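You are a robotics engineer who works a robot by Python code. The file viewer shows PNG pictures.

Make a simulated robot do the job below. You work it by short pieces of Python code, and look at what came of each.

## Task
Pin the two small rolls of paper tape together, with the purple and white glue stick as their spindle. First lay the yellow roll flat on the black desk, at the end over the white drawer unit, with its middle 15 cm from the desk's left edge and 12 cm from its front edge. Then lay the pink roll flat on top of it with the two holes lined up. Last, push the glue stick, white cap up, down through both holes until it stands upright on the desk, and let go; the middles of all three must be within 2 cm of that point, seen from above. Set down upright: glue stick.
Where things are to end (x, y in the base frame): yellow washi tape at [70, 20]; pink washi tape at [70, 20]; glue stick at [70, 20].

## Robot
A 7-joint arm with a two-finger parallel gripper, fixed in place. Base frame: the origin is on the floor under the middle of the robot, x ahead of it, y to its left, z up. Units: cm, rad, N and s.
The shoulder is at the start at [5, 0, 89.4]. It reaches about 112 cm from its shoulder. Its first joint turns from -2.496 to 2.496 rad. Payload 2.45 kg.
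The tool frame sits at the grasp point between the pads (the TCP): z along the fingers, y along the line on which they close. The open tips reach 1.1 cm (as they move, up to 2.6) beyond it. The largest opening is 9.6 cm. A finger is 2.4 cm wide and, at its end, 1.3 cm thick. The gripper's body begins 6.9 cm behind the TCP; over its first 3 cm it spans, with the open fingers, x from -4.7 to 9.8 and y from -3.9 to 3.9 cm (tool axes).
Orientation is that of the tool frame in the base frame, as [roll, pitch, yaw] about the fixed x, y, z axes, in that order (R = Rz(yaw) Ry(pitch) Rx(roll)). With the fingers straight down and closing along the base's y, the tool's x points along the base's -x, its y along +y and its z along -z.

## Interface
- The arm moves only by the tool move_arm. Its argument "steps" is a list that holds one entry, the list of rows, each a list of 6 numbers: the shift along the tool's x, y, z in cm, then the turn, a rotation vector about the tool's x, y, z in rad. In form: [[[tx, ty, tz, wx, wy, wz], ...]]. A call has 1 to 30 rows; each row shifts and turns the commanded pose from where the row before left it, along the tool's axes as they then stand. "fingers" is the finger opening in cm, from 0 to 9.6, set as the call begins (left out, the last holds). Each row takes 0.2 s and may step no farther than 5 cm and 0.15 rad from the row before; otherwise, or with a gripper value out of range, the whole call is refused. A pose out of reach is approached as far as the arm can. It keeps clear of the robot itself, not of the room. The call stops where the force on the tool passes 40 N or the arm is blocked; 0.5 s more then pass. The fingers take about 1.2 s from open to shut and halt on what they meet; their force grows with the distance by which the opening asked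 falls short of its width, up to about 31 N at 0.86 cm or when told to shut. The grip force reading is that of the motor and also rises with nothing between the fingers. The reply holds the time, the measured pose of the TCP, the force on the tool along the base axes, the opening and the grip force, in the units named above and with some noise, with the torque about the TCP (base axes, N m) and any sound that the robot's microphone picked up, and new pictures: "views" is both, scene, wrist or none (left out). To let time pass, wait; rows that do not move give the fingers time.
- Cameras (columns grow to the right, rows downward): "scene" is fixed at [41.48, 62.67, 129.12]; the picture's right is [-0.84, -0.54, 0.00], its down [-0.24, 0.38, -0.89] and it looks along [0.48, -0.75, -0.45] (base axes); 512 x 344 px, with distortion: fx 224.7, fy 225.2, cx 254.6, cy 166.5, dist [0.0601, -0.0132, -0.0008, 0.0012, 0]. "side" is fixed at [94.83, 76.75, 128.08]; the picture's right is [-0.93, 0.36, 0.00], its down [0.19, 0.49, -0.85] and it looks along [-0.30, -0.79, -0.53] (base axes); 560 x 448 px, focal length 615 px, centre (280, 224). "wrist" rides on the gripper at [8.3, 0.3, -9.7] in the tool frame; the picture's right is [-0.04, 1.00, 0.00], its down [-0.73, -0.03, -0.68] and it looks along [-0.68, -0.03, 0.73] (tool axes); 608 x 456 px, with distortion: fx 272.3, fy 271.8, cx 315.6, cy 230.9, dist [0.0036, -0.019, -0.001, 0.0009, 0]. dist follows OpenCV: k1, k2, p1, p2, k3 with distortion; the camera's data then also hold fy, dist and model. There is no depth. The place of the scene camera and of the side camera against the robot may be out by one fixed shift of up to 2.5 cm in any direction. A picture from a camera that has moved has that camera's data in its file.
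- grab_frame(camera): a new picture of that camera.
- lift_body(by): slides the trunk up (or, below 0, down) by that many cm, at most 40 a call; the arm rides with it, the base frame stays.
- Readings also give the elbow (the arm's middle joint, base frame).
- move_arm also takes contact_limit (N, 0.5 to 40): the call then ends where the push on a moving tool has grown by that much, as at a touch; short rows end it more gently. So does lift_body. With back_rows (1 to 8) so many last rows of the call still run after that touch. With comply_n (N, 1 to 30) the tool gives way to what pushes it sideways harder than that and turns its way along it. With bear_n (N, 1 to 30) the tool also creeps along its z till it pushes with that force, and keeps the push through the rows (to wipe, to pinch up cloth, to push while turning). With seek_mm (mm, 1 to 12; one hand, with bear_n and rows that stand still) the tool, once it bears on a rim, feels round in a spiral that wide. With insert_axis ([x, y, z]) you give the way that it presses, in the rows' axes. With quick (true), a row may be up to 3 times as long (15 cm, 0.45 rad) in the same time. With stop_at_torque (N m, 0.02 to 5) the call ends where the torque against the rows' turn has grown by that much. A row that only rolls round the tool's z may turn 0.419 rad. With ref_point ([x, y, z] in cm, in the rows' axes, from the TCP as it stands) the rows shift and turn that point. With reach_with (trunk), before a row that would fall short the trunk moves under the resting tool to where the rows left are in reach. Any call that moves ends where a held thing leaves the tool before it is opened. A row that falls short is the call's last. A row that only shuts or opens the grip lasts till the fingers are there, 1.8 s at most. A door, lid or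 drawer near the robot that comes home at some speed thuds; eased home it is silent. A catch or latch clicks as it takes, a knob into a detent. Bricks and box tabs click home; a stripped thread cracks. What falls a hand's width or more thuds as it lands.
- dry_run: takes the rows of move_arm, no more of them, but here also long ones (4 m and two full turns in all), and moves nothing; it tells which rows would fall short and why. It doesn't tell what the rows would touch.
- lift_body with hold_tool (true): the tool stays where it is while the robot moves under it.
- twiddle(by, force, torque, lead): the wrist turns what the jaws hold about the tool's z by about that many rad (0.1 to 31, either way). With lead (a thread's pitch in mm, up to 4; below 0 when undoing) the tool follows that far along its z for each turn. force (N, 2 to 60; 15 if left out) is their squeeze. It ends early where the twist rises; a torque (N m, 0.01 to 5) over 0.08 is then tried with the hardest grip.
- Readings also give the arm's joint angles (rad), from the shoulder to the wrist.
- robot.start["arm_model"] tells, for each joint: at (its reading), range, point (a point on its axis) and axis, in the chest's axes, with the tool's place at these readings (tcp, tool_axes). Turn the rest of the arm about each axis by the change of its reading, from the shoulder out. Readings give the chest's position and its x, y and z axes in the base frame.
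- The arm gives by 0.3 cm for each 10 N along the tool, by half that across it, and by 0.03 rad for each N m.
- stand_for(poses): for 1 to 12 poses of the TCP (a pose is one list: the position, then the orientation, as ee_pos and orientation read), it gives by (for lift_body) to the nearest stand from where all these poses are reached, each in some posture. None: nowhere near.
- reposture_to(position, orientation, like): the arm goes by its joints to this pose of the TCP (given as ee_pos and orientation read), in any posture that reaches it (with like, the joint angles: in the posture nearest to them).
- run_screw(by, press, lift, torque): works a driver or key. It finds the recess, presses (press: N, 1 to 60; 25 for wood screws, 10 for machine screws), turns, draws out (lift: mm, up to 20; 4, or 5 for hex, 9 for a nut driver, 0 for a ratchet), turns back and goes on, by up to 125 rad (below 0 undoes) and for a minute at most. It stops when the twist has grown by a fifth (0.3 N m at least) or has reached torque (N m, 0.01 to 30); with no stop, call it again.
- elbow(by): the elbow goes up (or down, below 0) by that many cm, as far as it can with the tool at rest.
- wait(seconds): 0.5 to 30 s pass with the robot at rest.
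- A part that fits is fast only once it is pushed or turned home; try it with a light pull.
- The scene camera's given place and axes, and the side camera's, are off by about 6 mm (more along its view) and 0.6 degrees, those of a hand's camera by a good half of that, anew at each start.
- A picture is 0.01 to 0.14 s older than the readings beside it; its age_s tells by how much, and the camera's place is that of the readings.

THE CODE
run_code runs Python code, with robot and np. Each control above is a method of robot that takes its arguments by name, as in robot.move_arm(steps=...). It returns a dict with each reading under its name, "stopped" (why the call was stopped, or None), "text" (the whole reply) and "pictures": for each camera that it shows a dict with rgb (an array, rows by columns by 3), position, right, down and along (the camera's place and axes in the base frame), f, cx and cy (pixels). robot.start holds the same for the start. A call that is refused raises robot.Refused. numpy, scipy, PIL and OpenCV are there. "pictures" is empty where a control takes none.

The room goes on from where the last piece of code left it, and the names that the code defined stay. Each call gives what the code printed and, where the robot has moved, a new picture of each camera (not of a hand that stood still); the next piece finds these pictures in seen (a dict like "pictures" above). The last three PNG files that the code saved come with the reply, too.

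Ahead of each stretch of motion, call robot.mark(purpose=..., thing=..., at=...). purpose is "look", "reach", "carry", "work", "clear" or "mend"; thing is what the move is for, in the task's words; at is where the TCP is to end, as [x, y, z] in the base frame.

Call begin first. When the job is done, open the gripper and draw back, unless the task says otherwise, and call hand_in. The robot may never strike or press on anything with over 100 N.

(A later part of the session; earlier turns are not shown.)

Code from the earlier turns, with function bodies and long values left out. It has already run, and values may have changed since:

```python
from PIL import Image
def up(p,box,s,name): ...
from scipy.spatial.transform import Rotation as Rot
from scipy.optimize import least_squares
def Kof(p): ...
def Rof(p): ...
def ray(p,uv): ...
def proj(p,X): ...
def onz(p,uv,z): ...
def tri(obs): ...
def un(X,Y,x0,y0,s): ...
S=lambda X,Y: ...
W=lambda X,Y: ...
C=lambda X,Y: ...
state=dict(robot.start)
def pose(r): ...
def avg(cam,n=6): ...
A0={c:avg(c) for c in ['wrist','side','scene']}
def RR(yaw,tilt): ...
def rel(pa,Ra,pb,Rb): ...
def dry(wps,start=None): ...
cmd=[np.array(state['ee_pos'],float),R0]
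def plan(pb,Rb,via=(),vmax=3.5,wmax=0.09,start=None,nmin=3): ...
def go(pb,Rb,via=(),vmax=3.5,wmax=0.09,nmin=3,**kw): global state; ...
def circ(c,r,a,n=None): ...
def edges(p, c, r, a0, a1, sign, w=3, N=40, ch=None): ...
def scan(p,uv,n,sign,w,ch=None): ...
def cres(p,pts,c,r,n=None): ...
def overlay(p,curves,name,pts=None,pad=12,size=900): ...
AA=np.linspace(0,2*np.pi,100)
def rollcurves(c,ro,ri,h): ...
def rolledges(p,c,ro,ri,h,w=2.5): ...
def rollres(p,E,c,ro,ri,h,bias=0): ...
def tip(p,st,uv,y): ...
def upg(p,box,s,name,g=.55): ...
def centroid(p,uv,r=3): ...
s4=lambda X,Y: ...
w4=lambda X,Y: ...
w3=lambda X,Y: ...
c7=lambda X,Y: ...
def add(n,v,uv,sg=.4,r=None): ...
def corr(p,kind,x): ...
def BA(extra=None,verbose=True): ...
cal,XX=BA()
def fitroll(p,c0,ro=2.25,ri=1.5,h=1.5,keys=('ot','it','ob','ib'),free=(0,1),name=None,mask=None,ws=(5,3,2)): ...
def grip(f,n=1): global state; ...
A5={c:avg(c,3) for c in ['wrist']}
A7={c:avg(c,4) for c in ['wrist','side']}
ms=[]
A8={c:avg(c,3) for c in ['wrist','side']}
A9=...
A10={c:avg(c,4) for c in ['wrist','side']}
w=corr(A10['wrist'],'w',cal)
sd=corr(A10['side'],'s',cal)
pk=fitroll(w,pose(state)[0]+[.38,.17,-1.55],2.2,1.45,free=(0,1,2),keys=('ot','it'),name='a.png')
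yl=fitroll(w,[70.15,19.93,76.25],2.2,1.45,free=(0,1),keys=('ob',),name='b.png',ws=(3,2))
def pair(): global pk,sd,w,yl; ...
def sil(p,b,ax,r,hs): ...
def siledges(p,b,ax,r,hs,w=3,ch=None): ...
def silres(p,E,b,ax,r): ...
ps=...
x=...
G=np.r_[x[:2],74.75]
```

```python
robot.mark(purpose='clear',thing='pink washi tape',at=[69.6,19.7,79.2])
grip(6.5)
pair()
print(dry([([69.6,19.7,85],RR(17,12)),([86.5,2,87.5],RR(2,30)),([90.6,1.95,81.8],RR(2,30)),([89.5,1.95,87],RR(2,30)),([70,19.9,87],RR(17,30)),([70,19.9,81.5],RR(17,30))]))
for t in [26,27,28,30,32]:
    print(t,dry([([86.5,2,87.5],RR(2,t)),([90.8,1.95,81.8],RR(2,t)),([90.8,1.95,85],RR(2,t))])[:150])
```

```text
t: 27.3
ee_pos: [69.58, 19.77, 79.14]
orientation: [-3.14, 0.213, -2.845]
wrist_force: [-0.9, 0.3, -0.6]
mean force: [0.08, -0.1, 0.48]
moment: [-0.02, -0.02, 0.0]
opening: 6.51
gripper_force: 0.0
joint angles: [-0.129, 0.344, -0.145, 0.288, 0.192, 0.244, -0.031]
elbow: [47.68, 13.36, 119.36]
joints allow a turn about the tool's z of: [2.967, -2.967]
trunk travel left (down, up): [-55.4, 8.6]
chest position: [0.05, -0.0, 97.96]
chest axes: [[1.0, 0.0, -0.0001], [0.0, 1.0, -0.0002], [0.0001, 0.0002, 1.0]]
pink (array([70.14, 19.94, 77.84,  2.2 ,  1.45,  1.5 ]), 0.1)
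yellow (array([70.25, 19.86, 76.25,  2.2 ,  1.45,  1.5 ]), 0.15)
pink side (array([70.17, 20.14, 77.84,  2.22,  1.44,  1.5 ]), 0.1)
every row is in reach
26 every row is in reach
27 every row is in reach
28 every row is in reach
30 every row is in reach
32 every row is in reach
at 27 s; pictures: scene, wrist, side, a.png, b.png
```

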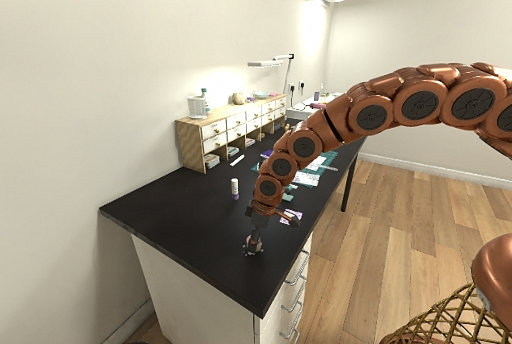

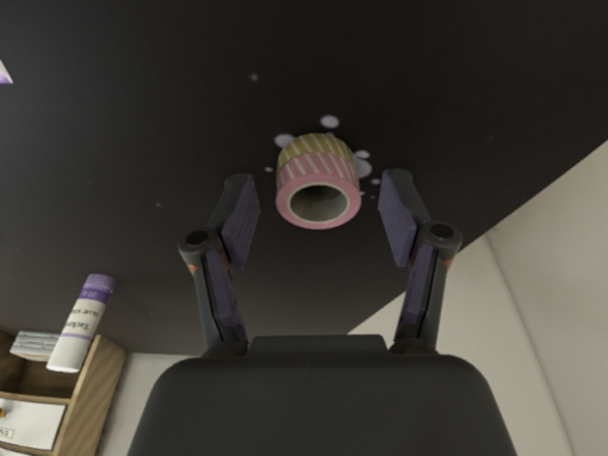

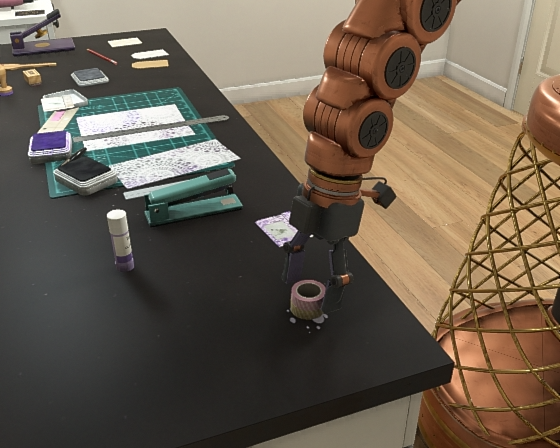

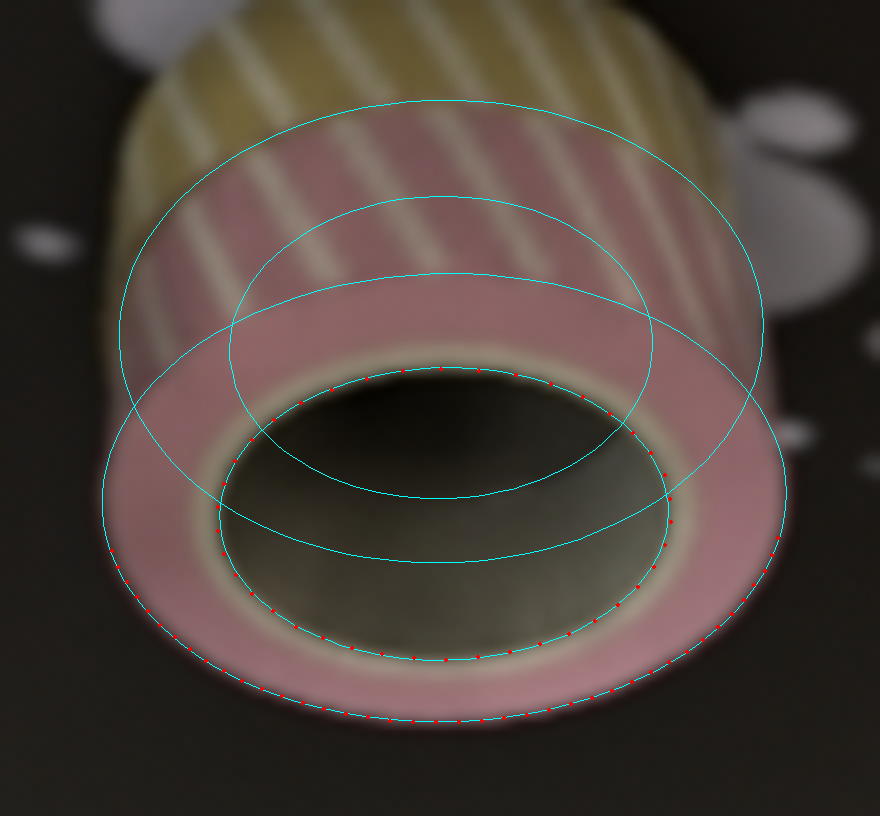

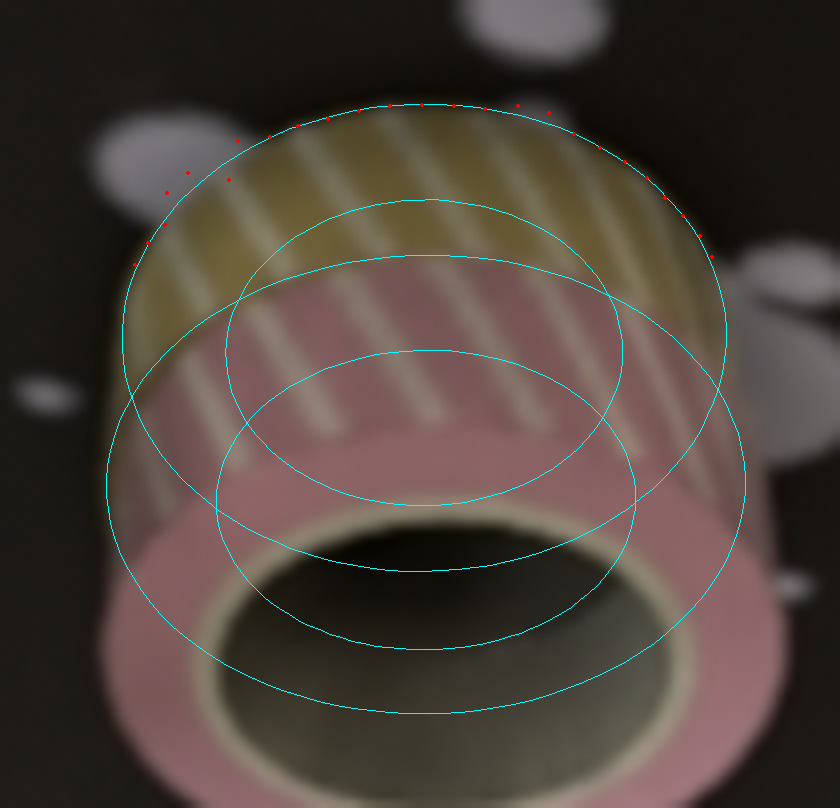

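```python
robot.mark(purpose='reach',thing='glue stick',at=[90.85,1.95,81.65])
go([87.9,1.8,86.9],RR(2,29),via=[[69.2,19.7,89],[82,2,92]],vmax=3.5)
st11=state;A11={c:avg(c,4) for c in ['wrist','side','scene']}
w=corr(A11['wrist'],'w',cal); sd=corr(A11['side'],'s',cal)
def fitstick(p,b0,free=(0,1),hs=(np.linspace(.25,1.0,5),np.linspace(2.6,5.2,12)),rs=(1.276,1.243),ax0=(0,0),name=None,ws=(5,3,2),bottom=True,ch=None):
    x=np.r_[b0,ax0]; free=list(free)
    for wd in ws:
        Es=[siledges(p,x[:3],[x[3],x[4],1],r,h,wd,ch) for r,h in zip(rs,hs)]
        Eb=edges(p,x[:3],rs[0]-.03,-60,60,-1,wd,15,ch)
        def f(y):
            z=x.copy(); z[free]=y
            return np.concatenate([silres(p,E,z[:3],[z[3],z[4],1],r) for E,r in zip(Es,rs)]+([cres(p,Eb,z[:3],rs[0]-.03)] if bottom else []))
        s=least_squares(f,x[free],loss='cauchy',f_scale=.5 if wd<4 else 1.5); x[free]=s.x
    ax=np.array([x[3],x[4],1])
    if name: overlay(p,[circ(x[:3]+h*ax,1.25,AA) for h in (0,8.7)]+sil(p,x[:3],ax,1.25,[0,8.7]),name,np.vstack(sum(Es,[])+[Eb]),pad=30)
    return x.round(3),round(float(np.median(abs(s.fun))),2)
print(fitstick(w,[90.87,1.97,74.75],name='a.png'))
print('pink side',fitroll(sd,[70.15,20,77.75],2.22,1.44,free=(0,1),keys=('ot','it'),ws=(2,2),name='b.png'))
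```

```text
t: 30.6
ee_pos: [87.95, 1.65, 86.88]
orientation: [-3.139, 0.505, -3.106]
wrist_force: [0.2, -0.2, -0.1]
moment: [0.03, -0.02, 0.04]
opening: 6.51
gripper_force: 0.1
joint angles: [0.059, 0.421, -0.056, 0.129, 0.03, 0.286, 0.003]
elbow: [53.52, 0.67, 116.44]
joints allow a turn about the tool's z of: [3.142, -3.142]
trunk travel left (down, up): [-55.4, 8.6]
chest position: [0.05, -0.01, 97.96]
chest axes: [[1.0, 0.0, -0.0001], [0.0, 1.0, -0.0001], [0.0001, 0.0001, 1.0]]
err [ 0.05 -0.15 -0.02] [-0.13  0.06 -0.03]
(array([90.86,  2.12, 74.75,  0.  ,  0.  ]), 0.19)
pink side (array([70.12, 20.02, 77.75,  2.22,  1.44,  1.5 ]), 0.09)
at 31 s; pictures: scene, wrist, side, a.png, b.png
```

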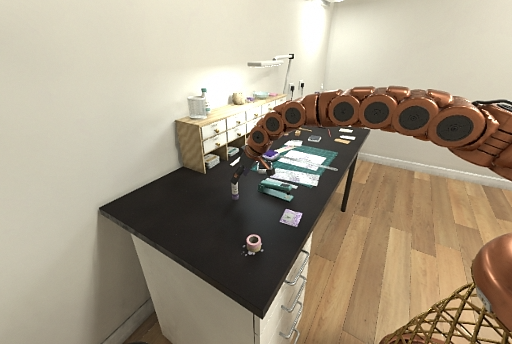

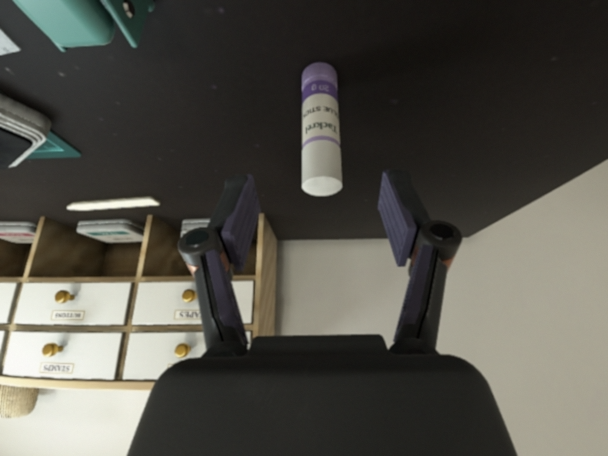

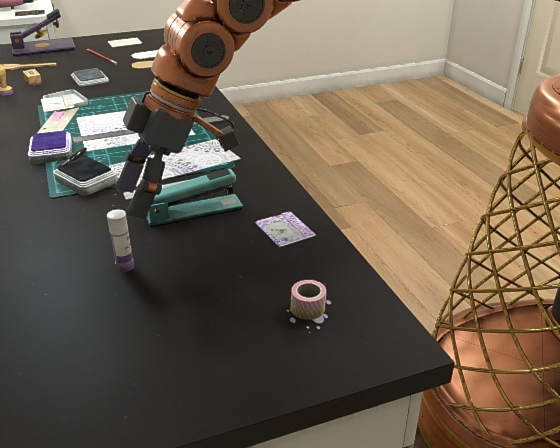

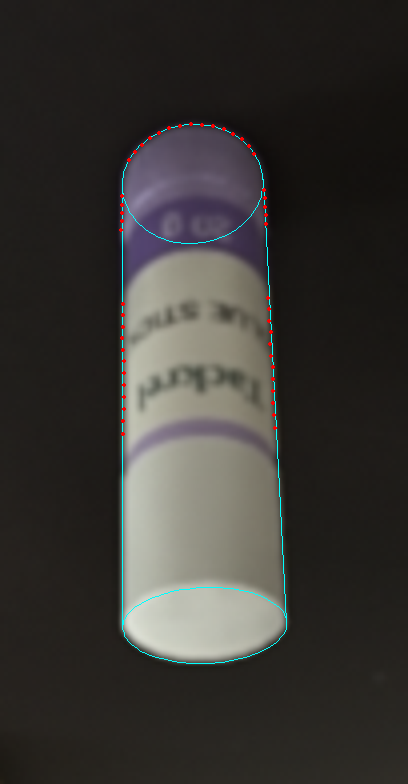

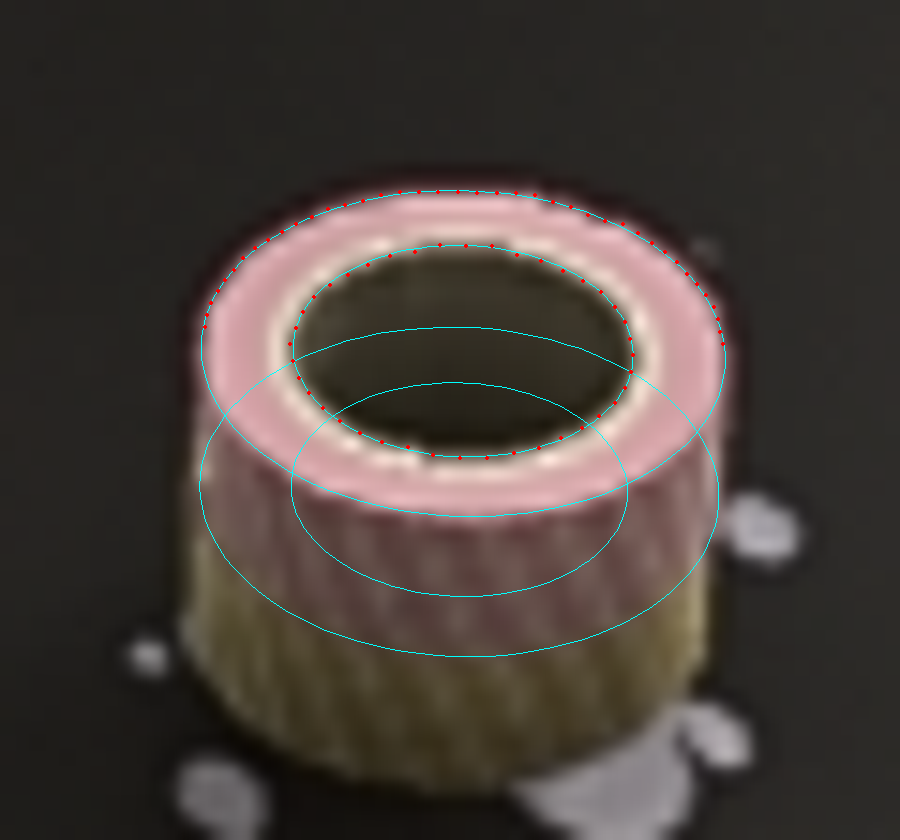

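```python
Rmt=Rot.concatenate([m[1] for m in ms]).mean(); tmt=np.array([8.2,.33,-9.62])
def toolcam(p):
    Rt=Rot.from_matrix(Rof(p))*Rmt.inv(); return p['position']-Rt.apply(tmt),Rt
for a,c in [(A5,[79.64,27.46,76.22]),(A9,[82.91,-.38,76.25])]:
    pt,Rt=toolcam(a['wrist']); print(Rt.inv().apply(np.array(c)-pt))
pt,Rt=toolcam(A11['wrist']); d=np.array([90.84,2.12-.08,81.65])-pt; print(pt,d)
r=go(cmd[0]+d,RR(2,29),vmax=1.8,contact_limit=5)
A12={'wrist':avg('wrist',3)}; w=corr(A12['wrist'],'w',cal)
q=fitstick(w,[90.87,2.0,74.75],name='a.png'); print(q)
pt,Rt=toolcam(A12['wrist']); print(pt,Rt.inv().apply(np.r_[q[0][:2],pt[2]]-pt))
```

```text
[-0.13  0.03  1.51]
[-0.28  0.03  1.62]
[87.87  1.77 86.69] [ 2.97  0.27 -5.04]
t: 33.3
ee_pos: [90.68, 2.17, 81.71]
orientation: [-3.139, 0.504, -3.106]
wrist_force: [0.3, 0.1, -0.8]
moment: [0.03, -0.04, -0.04]
opening: 6.51
gripper_force: 0.1
joint angles: [0.049, 0.501, -0.049, 0.037, -0.003, 0.328, 0.016]
elbow: [55.66, 0.81, 109.12]
joints allow a turn about the tool's z of: [3.142, -2.967]
trunk travel left (down, up): [-55.4, 8.6]
chest position: [0.05, -0.01, 97.96]
chest axes: [[1.0, 0.0, -0.0001], [0.0, 1.0, -0.0001], [0.0001, 0.0001, 1.0]]
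err [-0.19  0.1  -0.15] [-0.13  0.12 -0.03]
(array([90.8 ,  1.91, 74.75,  0.  ,  0.  ]), 0.3)
[90.65  1.96 81.72] [-0.13 -0.05  0.07]
at 33 s; pictures: scene, wrist, side, a.png
```

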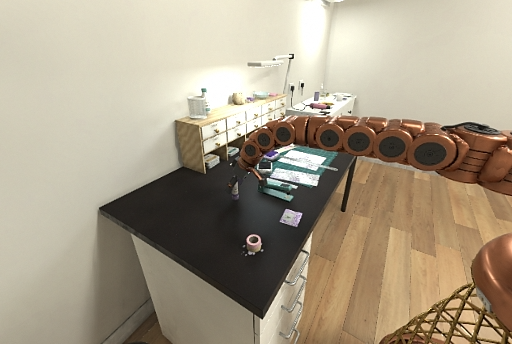

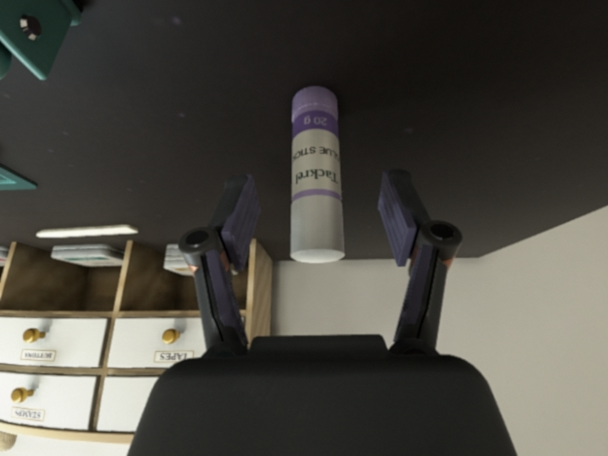

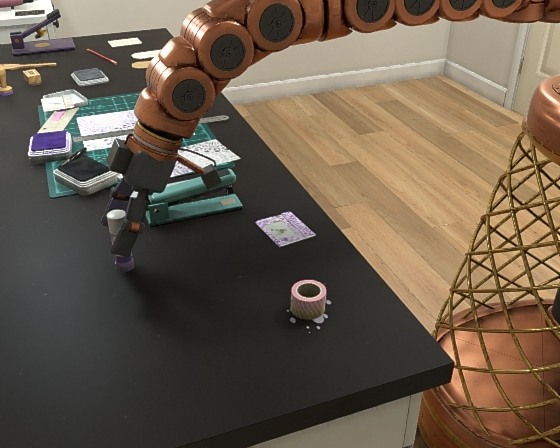

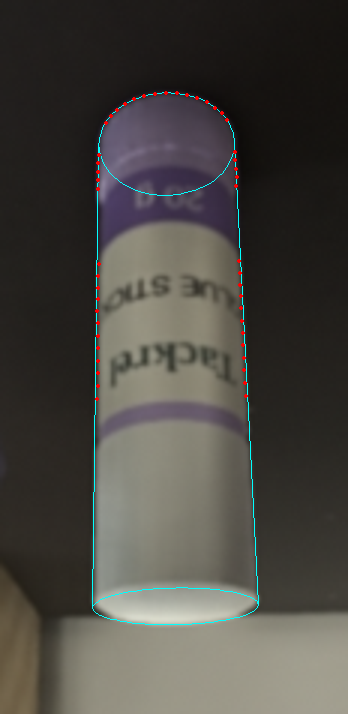

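```python
grip(1.9)
st13=state;A13={'wrist':avg('wrist',4),'side':avg('side',3)}; w=corr(A13['wrist'],'w',cal)
hs2=(np.linspace(.25,1.0,6),np.linspace(1.6,4.2,12))
q=fitstick(w,[90.8,1.95,74.75],hs=hs2,name='a.png'); print(q)
Bcam=Rof(w).T@(q[0][:3]-w['position']); Acam=Rof(w).T@np.array([0,0,1.]); print(Bcam)
pt,Rt=toolcam(A13['wrist']); Btool=Rt.inv().apply(q[0][:3]-pt); print(pt,Btool)
```

```text
t: 34.4
ee_pos: [90.7, 2.16, 81.74]
orientation: [-3.141, 0.505, -3.106]
wrist_force: [0.0, -0.6, 0.0]
mean force: [-0.21, 0.03, -0.17]
moment: [0.03, -0.02, 0.01]
opening: 2.53
gripper_force: 15.8
joint angles: [0.051, 0.501, -0.049, 0.038, -0.002, 0.326, 0.014]
elbow: [56.06, 0.5, 109.01]
joints allow a turn about the tool's z of: [3.142, -2.967]
trunk travel left (down, up): [-55.4, 8.6]
chest position: [0.05, -0.01, 97.96]
chest axes: [[1.0, 0.0, -0.0001], [0.0, 1.0, -0.0001], [0.0001, 0.0001, 1.0]]
(array([90.67,  2.01, 74.75,  0.  ,  0.  ]), 0.29)
[-0.02 -7.07 15.05]
[90.59  1.98 81.71] [3.29 0.03 6.13]
at 34 s; pictures: scene, wrist, side, a.png
```

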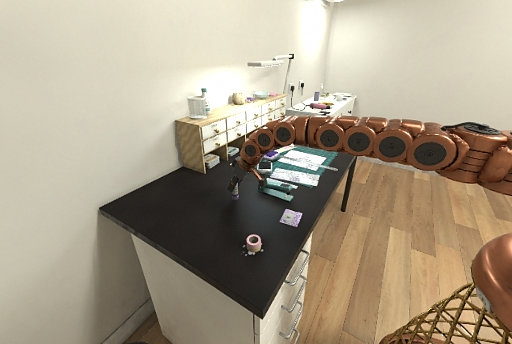

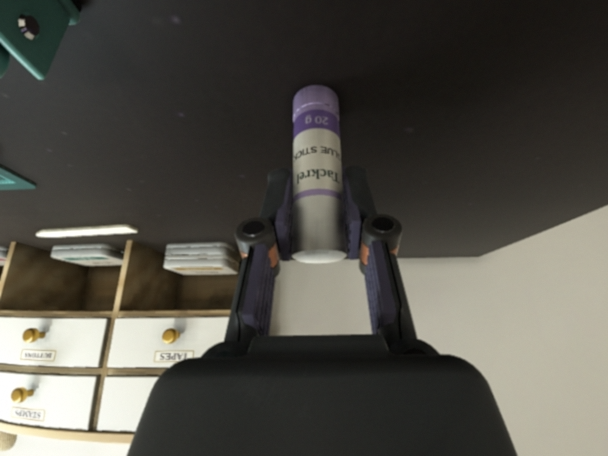

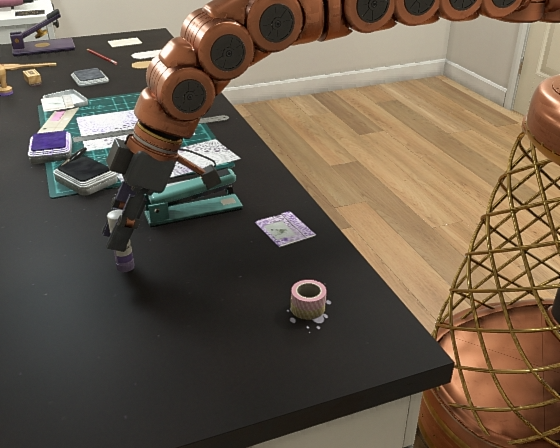

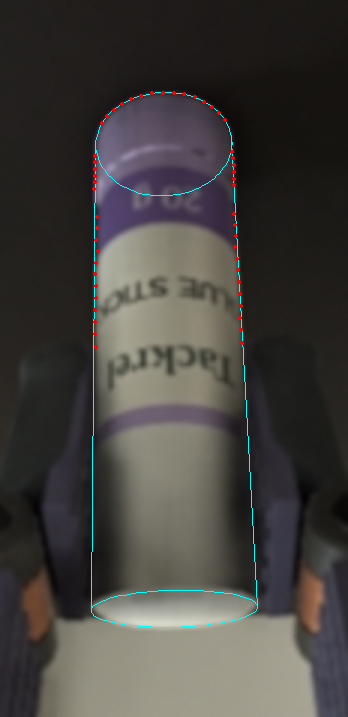

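```python
robot.mark(purpose='carry',thing='glue stick',at=[70.06,19.92,85.9])
cmd[0]=(pose(state)[0]+pt)/2
go([70.06,19.92,85.9],RR(17,29),via=[[89.3,2.1,90],[70.3,19.8,92.5]],vmax=3.2)
def look2():
    global w,sd,pk,sk,Bw,AL
    AL={'wrist':avg('wrist',4),'side':avg('side',4)}
    w=corr(AL['wrist'],'w',cal); sd=corr(AL['side'],'s',cal)
    Bw=w['position']+Rof(w)@Bcam; print('rigid foot',Bw,'axis',np.degrees(Rof(w)@Acam)[:2])
look2()
sk=fitstick(w,Bw,hs=(np.linspace(2.5,4.2,10),),rs=(1.243,),bottom=False,free=(1,),ws=(2,2));print(sk)
overlay(w,rollcurves([70.12,20.02,77.75],2.2,1.45,3)+[circ(Bw+[0,0,h],1.25,AA) for h in(0,8.7)],'a.png')
overlay(sd,rollcurves([70.12,20.02,77.75],2.2,1.45,3)+[circ(Bw+[0,0,h],1.27,AA) for h in(0,4)],'b.png')
upg(w,(275,35,360,135),10,'c.png',.7)
```

```text
t: 37.9
ee_pos: [70.34, 20.1, 85.82]
orientation: [-3.137, 0.506, -2.843]
wrist_force: [-0.4, -0.5, -0.4]
moment: [-0.02, 0.0, 0.01]
opening: 2.53
gripper_force: 16.2
joint angles: [-0.225, 0.267, -0.079, 0.386, 0.26, 0.096, -0.161]
elbow: [43.38, 12.54, 125.01]
joints allow a turn about the tool's z of: [3.491, -3.491]
trunk travel left (down, up): [-55.4, 8.6]
chest position: [0.04, -0.0, 97.96]
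chest axes: [[1.0, 0.0, 0.0], [0.0, 1.0, -0.0002], [0.0, 0.0002, 1.0]]
err [ 0.28  0.18 -0.08] [-0.22 -0.06 -0.02]
rigid foot [70.39 19.98 78.97] axis [-0.14  0.14]
(array([70.39, 19.99, 78.97,  0.  ,  0.  ]), 0.21)
at 38 s; pictures: scene, wrist, side, a.png, b.png, c.png
```

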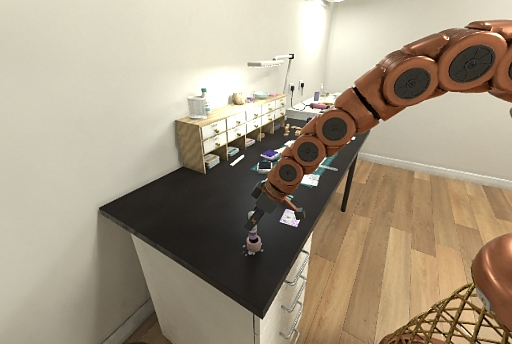

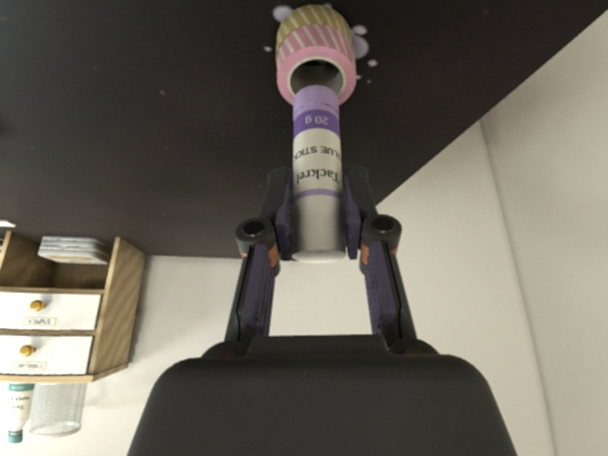

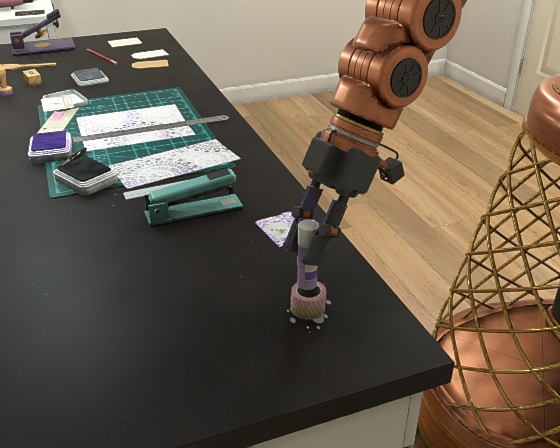

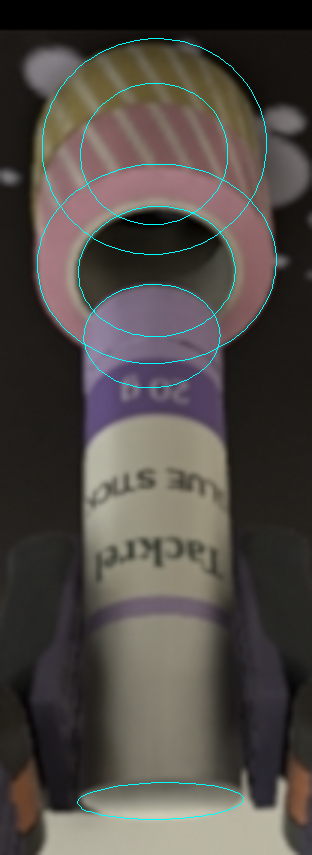

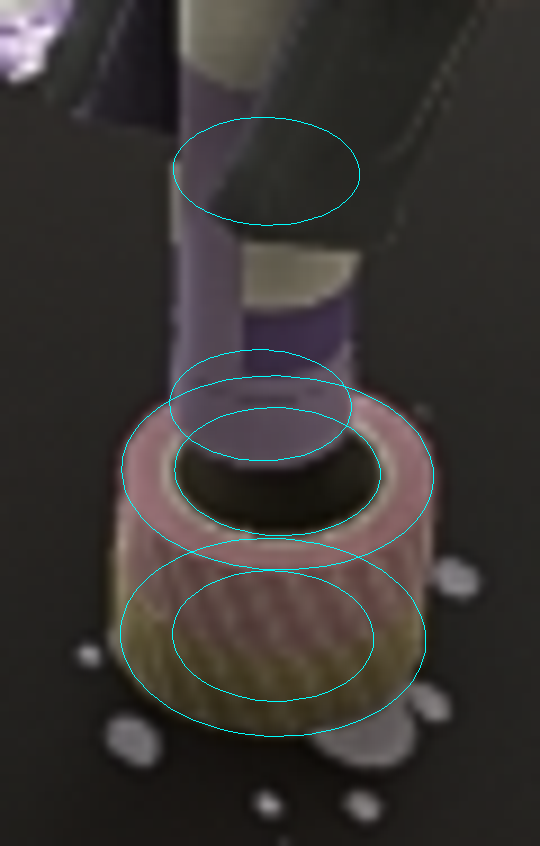

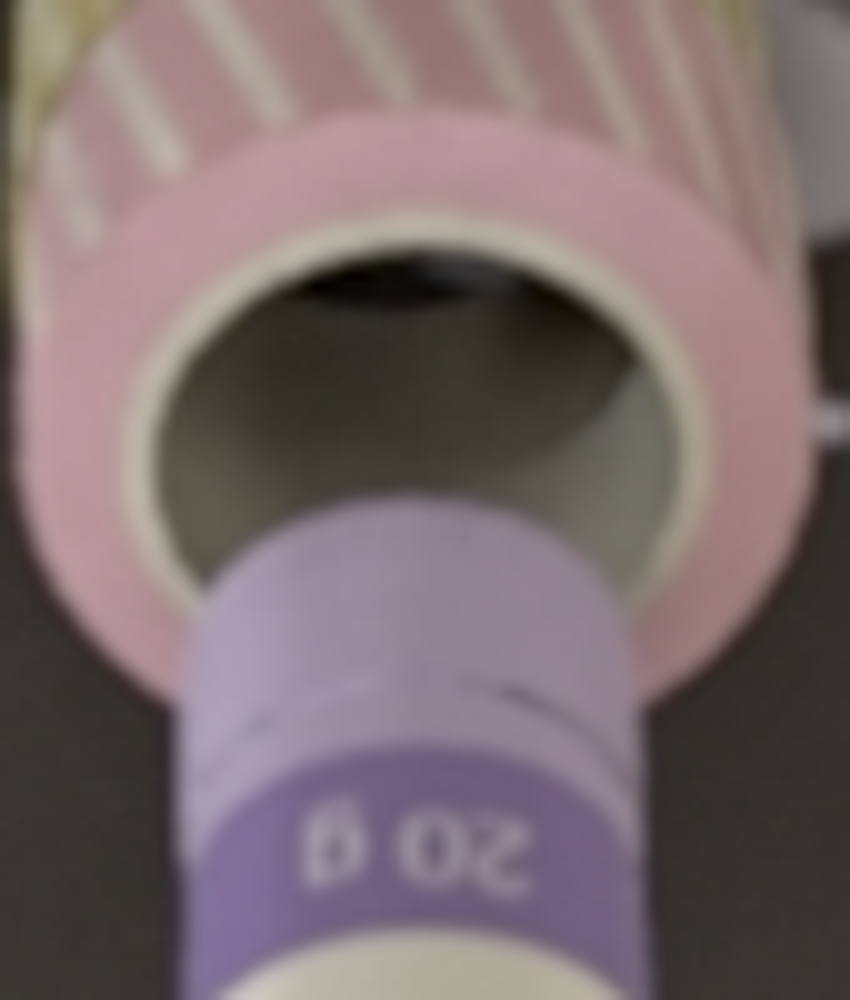

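```python
def offs(hside=np.linspace(1.0,2.2,8)):
    top=proj(w,circ(Bw,1.28,AA))[:,1].min()
    m=lambda v:~((v[:,0]>289)&(v[:,0]<342)&(v[:,1]>top-2))
    a=fitroll(w,[70.14,19.97,77.75],2.2,1.45,free=(0,1),keys=('ot','it'),mask=m,name='a.png')
    b=fitroll(w,[70.14,19.97,77.75],2.2,1.45,free=(0,1,2),keys=('ot','it'),mask=m)
    print('pink wrist',a,b); print('foot-pink (wrist)',Bw-a[0][:3],Bw-b[0][:3])
    c=fitstick(sd,Bw,hs=(hside,),rs=(1.255,),bottom=False,free=(0,),ws=(2,1.5),name='b.png')
    print('foot side',c,'foot-pink (side)',c[0][:2]-[70.12,20.02])
    return a,b,c
o=offs()
print(fitstick(sd,Bw,hs=(np.linspace(1.0,2.2,8),),rs=(1.27,),bottom=True,free=(0,2),ws=(2,1.5)))
```

```text
pink wrist (array([70.17, 19.99, 77.75,  2.2 ,  1.45,  1.5 ]), 0.1) (array([70.14, 19.98, 77.79,  2.2 ,  1.45,  1.5 ]), 0.09)
foot-pink (wrist) [ 0.22 -0.01  1.22] [0.26 0.   1.18]
foot side (array([70.38, 19.98, 78.97,  0.  ,  0.  ]), 0.2) foot-pink (side) [ 0.26 -0.04]
(array([70.38, 19.98, 78.82,  0.  ,  0.  ]), 0.11)
at 38 s; pictures: a.png, b.png
```

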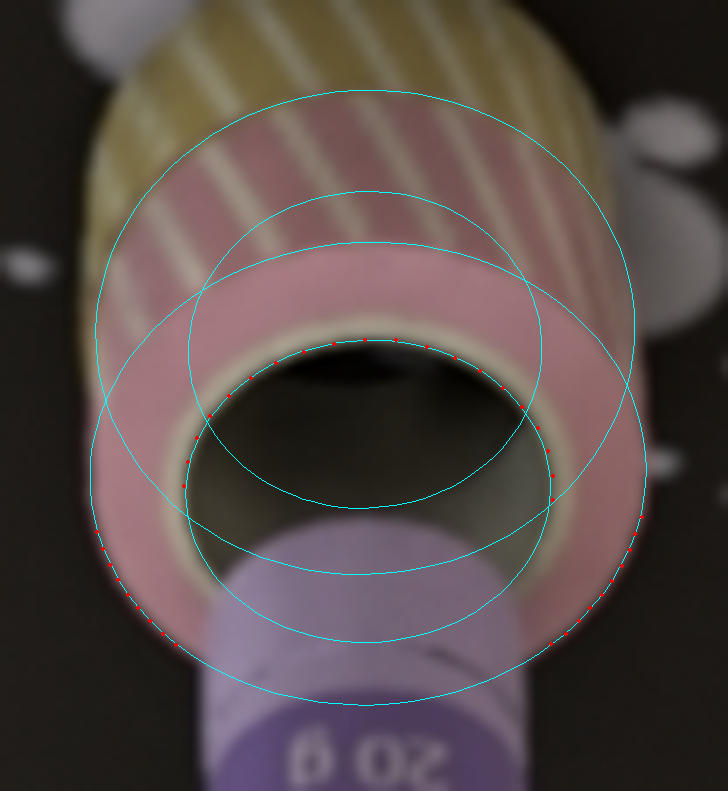

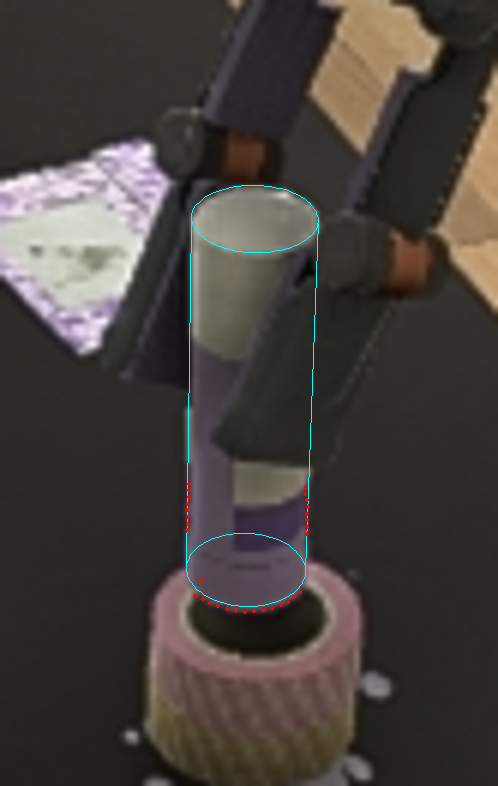

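```python
robot.mark(purpose='work',thing='glue stick',at=[70.06,19.95,81.7])
go(cmd[0]+[-.23,-.03,-.8],RR(17,29),vmax=.5,contact_limit=3)
look2(); o=offs(np.linspace(1.8,2.6,6))
```

```text
t: 39.2
ee_pos: [69.96, 19.94, 85.28]
orientation: [-3.14, 0.506, -2.847]
wrist_force: [-0.4, 0.1, -0.1]
moment: [0.02, -0.02, -0.03]
opening: 2.53
gripper_force: 16.5
joint angles: [-0.232, 0.269, -0.073, 0.393, 0.26, 0.087, -0.166]
elbow: [43.06, 12.87, 124.34]
joints allow a turn about the tool's z of: [3.491, -3.491]
trunk travel left (down, up): [-55.4, 8.6]
chest position: [0.04, -0.01, 97.96]
chest axes: [[1.0, 0.0, 0.0], [0.0, 1.0, -0.0001], [0.0, 0.0001, 1.0]]
err [0.13 0.05 0.18] [-0.08 -0.02 -0.17]
rigid foot [69.98 19.93 78.15] axis [-0.13  0.  ]
pink wrist (array([70.09, 19.98, 77.75,  2.2 ,  1.45,  1.5 ]), 0.01) (array([70.11, 19.99, 77.73,  2.2 ,  1.45,  1.5 ]), 0.02)
foot-pink (wrist) [-0.11 -0.05  0.4 ] [-0.13 -0.05  0.41]
foot side (array([70.01, 19.93, 78.14,  0.  ,  0.  ]), 0.09) foot-pink (side) [-0.11 -0.09]
at 39 s; pictures: scene, wrist, side, a.png, b.png
```

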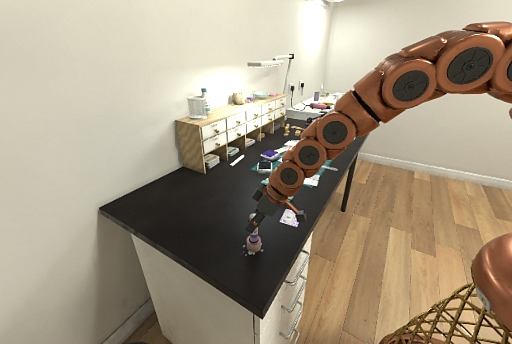

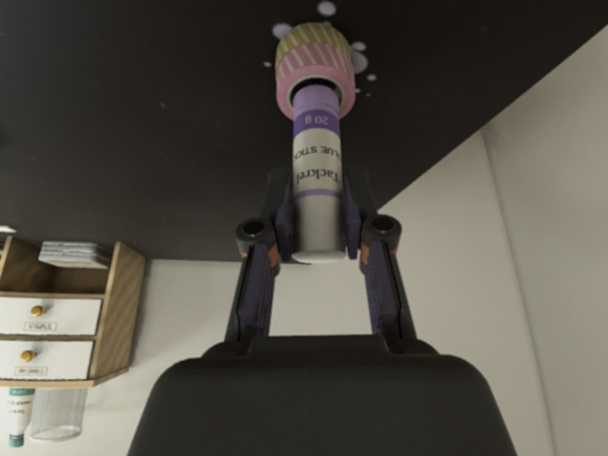

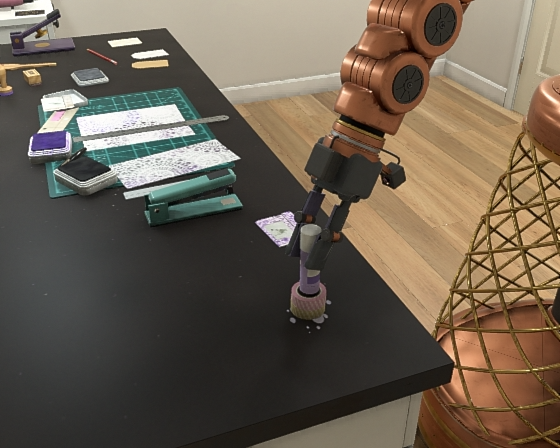

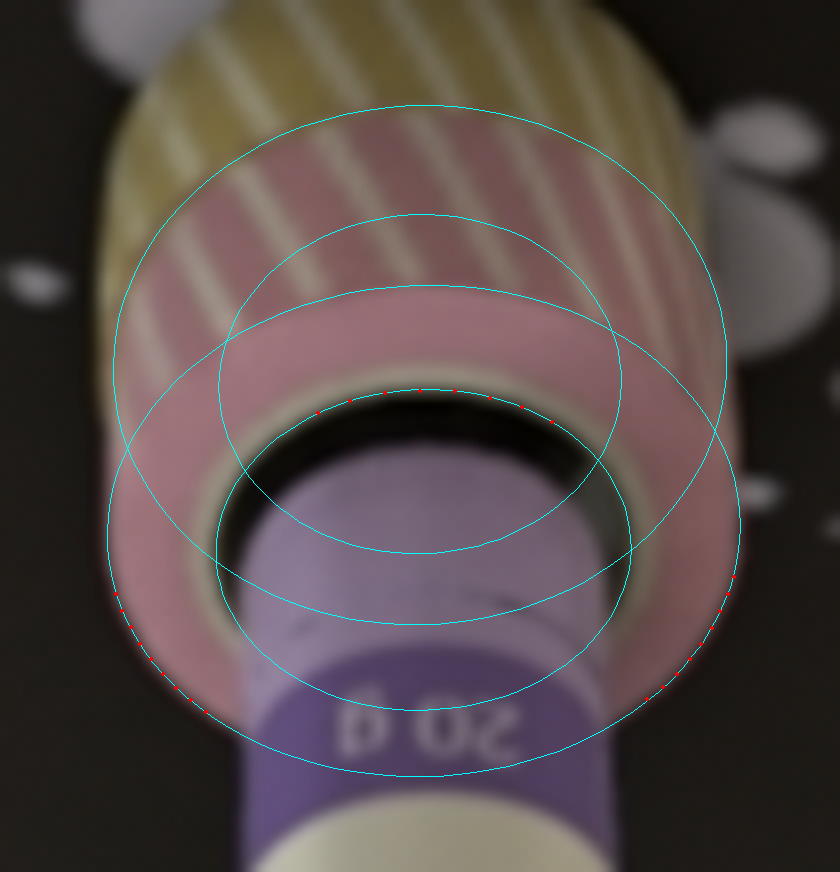

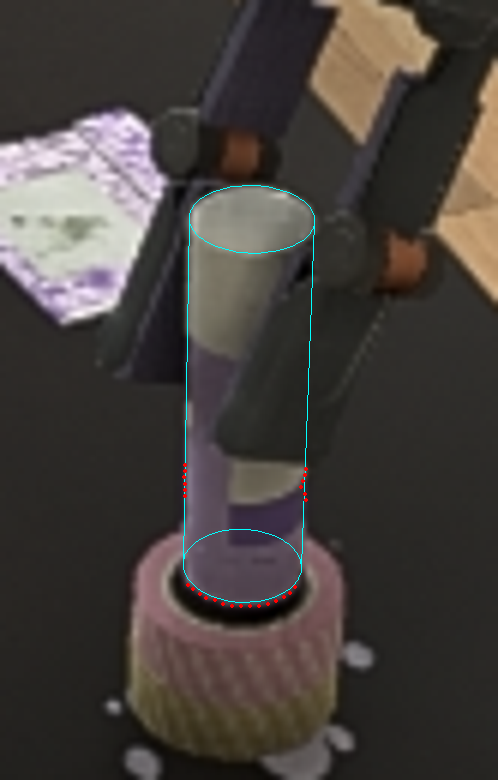

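```python
Rg=RR(17,29)
ds=[[.09,.01,-.1]]+[[0,0,-.2]]*3+[[0,0,-.25]]*10+[[0,0,-.1]]*3
rows=[[float(v) for v in Rg.inv().apply(d)]+[0,0,0] for d in ds]
r=robot.move_arm(steps=[rows],contact_limit=3); state=r; print(r['text'])
cmd[0]=pose(r)[0]
look2(); o=offs(np.linspace(7.0,8.2,6))
upg(w,(265,45,370,275),4,'c.png',.7)
```

```text
t: 43.4
ee_pos: [70.07, 19.93, 81.81]
orientation: [-3.14, 0.506, -2.847]
wrist_force: [0.4, -0.7, 0.9]
moment: [-0.03, -0.01, -0.03]
opening: 2.53
gripper_force: 16.3
joint angles: [-0.243, 0.291, -0.061, 0.394, 0.255, 0.063, -0.176]
elbow: [44.31, 13.3, 121.75]
joints allow a turn about the tool's z of: [3.491, -3.491]
trunk travel left (down, up): [-55.4, 8.6]
chest position: [0.04, -0.01, 97.96]
chest axes: [[1.0, 0.0, 0.0], [0.0, 1.0, -0.0001], [0.0, 0.0001, 1.0]]
stopped in row 17: the force on the tool changed by as much as was asked; the commanded pose now lies on the row's line, as far along as the tool got
rigid foot [70.05 19.94 74.76] axis [-0.12 -0.09]
pink wrist (array([69.99, 19.95, 77.75,  2.2 ,  1.45,  1.5 ]), 0.1) (array([70.07, 19.98, 77.71,  2.2 ,  1.45,  1.5 ]), 0.07)
foot-pink (wrist) [ 0.06 -0.01 -2.99] [-0.02 -0.04 -2.95]
foot side (array([70.07, 19.94, 74.76,  0.  ,  0.  ]), 0.65) foot-pink (side) [-0.05 -0.08]
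at 43 s; pictures: scene, wrist, side, a.png, b.png, c.png
```

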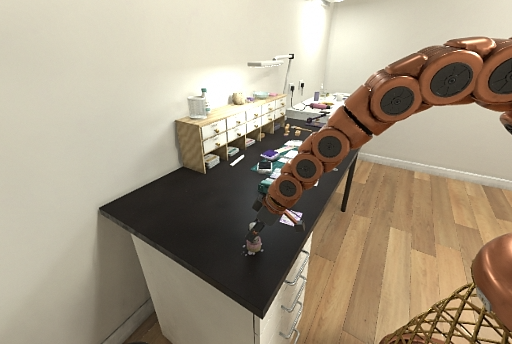

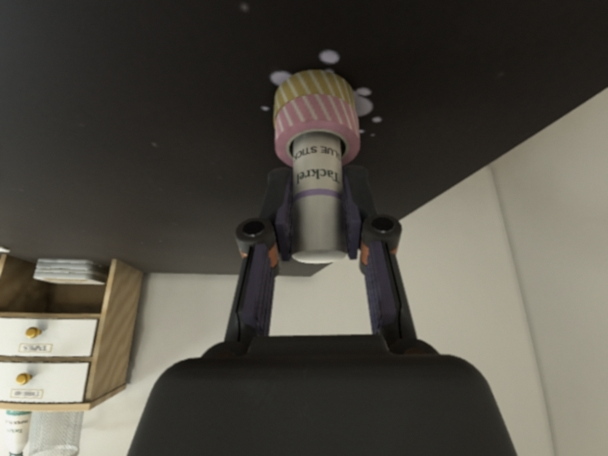

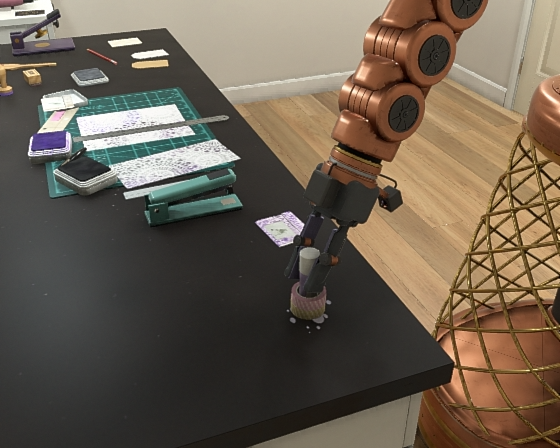

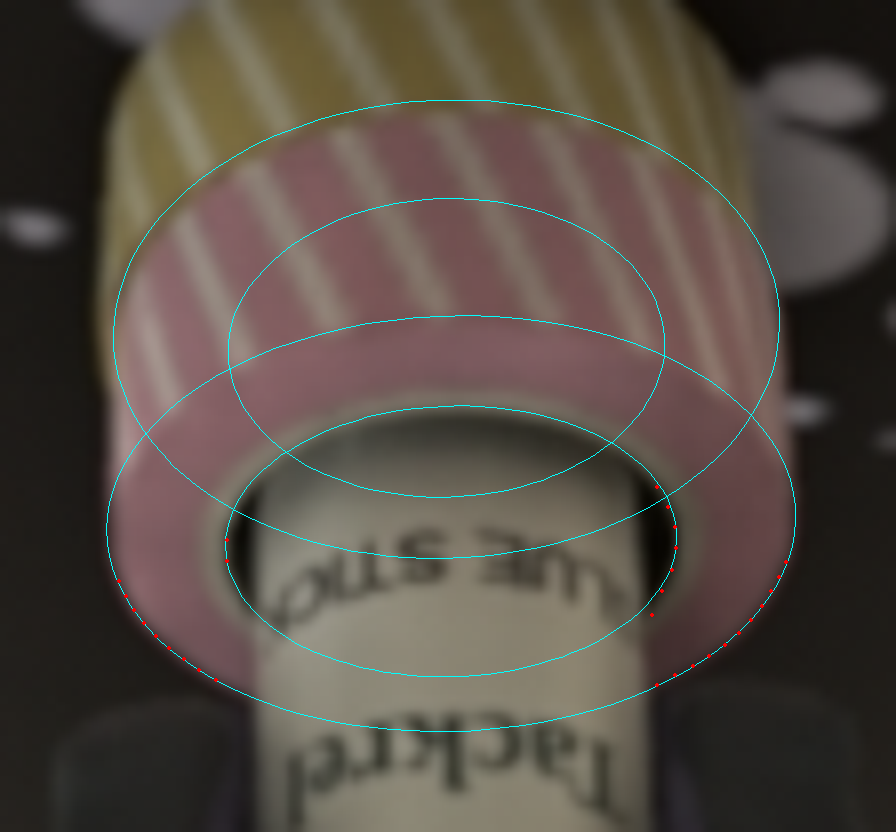

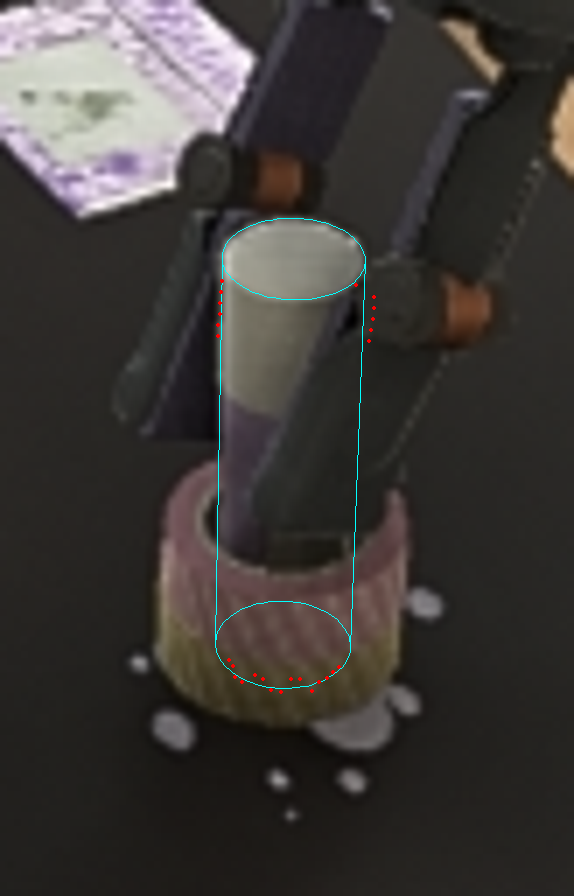

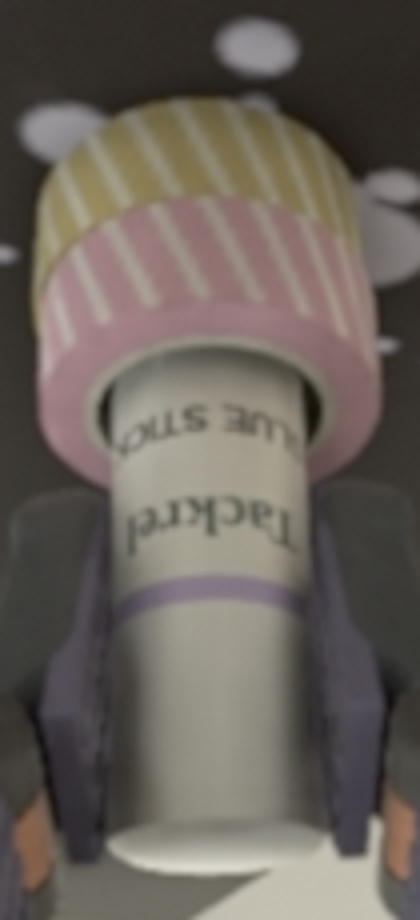

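```python
pe=cmd[0]-13*Rg.apply([0,0,1])
robot.mark(purpose='clear',thing='glue stick',at=[float(v) for v in pe])
grip(7.0)
go(pe,Rg,vmax=2.5)
AF={c:avg(c,3) for c in ['wrist','side','scene']}
w=corr(AF['wrist'],'w',cal); sd=corr(AF['side'],'s',cal)
cv=rollcurves([70.12,20.02,77.75],2.2,1.45,3)[:3]+[circ([70.07,19.95,83.45],1.25,AA)]
overlay(w,cv,'a.png');overlay(sd,cv,'b.png')
Image.fromarray(np.clip(abs(AF['side']['rgbf']-A0['side']['rgbf'])*2,0,255).astype(np.uint8)).save('c.png')
```

```text
t: 44.8
ee_pos: [70.07, 19.97, 81.78]
orientation: [-3.139, 0.507, -2.847]
wrist_force: [-0.6, 0.3, 0.0]
mean force: [-0.23, 0.1, 0.48]
moment: [0.01, 0.01, -0.02]
opening: 6.95
gripper_force: 0.1
joint angles: [-0.243, 0.291, -0.061, 0.394, 0.255, 0.063, -0.175]
elbow: [44.51, 12.78, 122.01]
joints allow a turn about the tool's z of: [3.491, -3.491]
trunk travel left (down, up): [-55.4, 8.6]
chest position: [0.04, -0.0, 97.96]
chest axes: [[1.0, 0.0, 0.0], [0.0, 1.0, -0.0002], [0.0, 0.0002, 1.0]]
t: 46.8
ee_pos: [63.86, 18.09, 93.25]
orientation: [-3.139, 0.505, -2.845]
wrist_force: [0.0, 0.5, -0.8]
moment: [0.01, -0.01, 0.0]
opening: 6.95
gripper_force: 0.0
joint angles: [-0.258, 0.176, -0.054, 0.452, 0.246, 0.099, -0.176]
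elbow: [36.62, 10.85, 131.89]
joints allow a turn about the tool's z of: [3.665, -3.665]
trunk travel left (down, up): [-55.4, 8.6]
chest position: [0.04, -0.01, 97.96]
chest axes: [[1.0, 0.0, 0.0], [0.0, 1.0, -0.0001], [0.0, 0.0001, 1.0]]
err [-0.18  0.    0.07] [-0.14  0.02 -0.08]
at 47 s; pictures: scene, wrist, side, a.png, b.png, c.png
```

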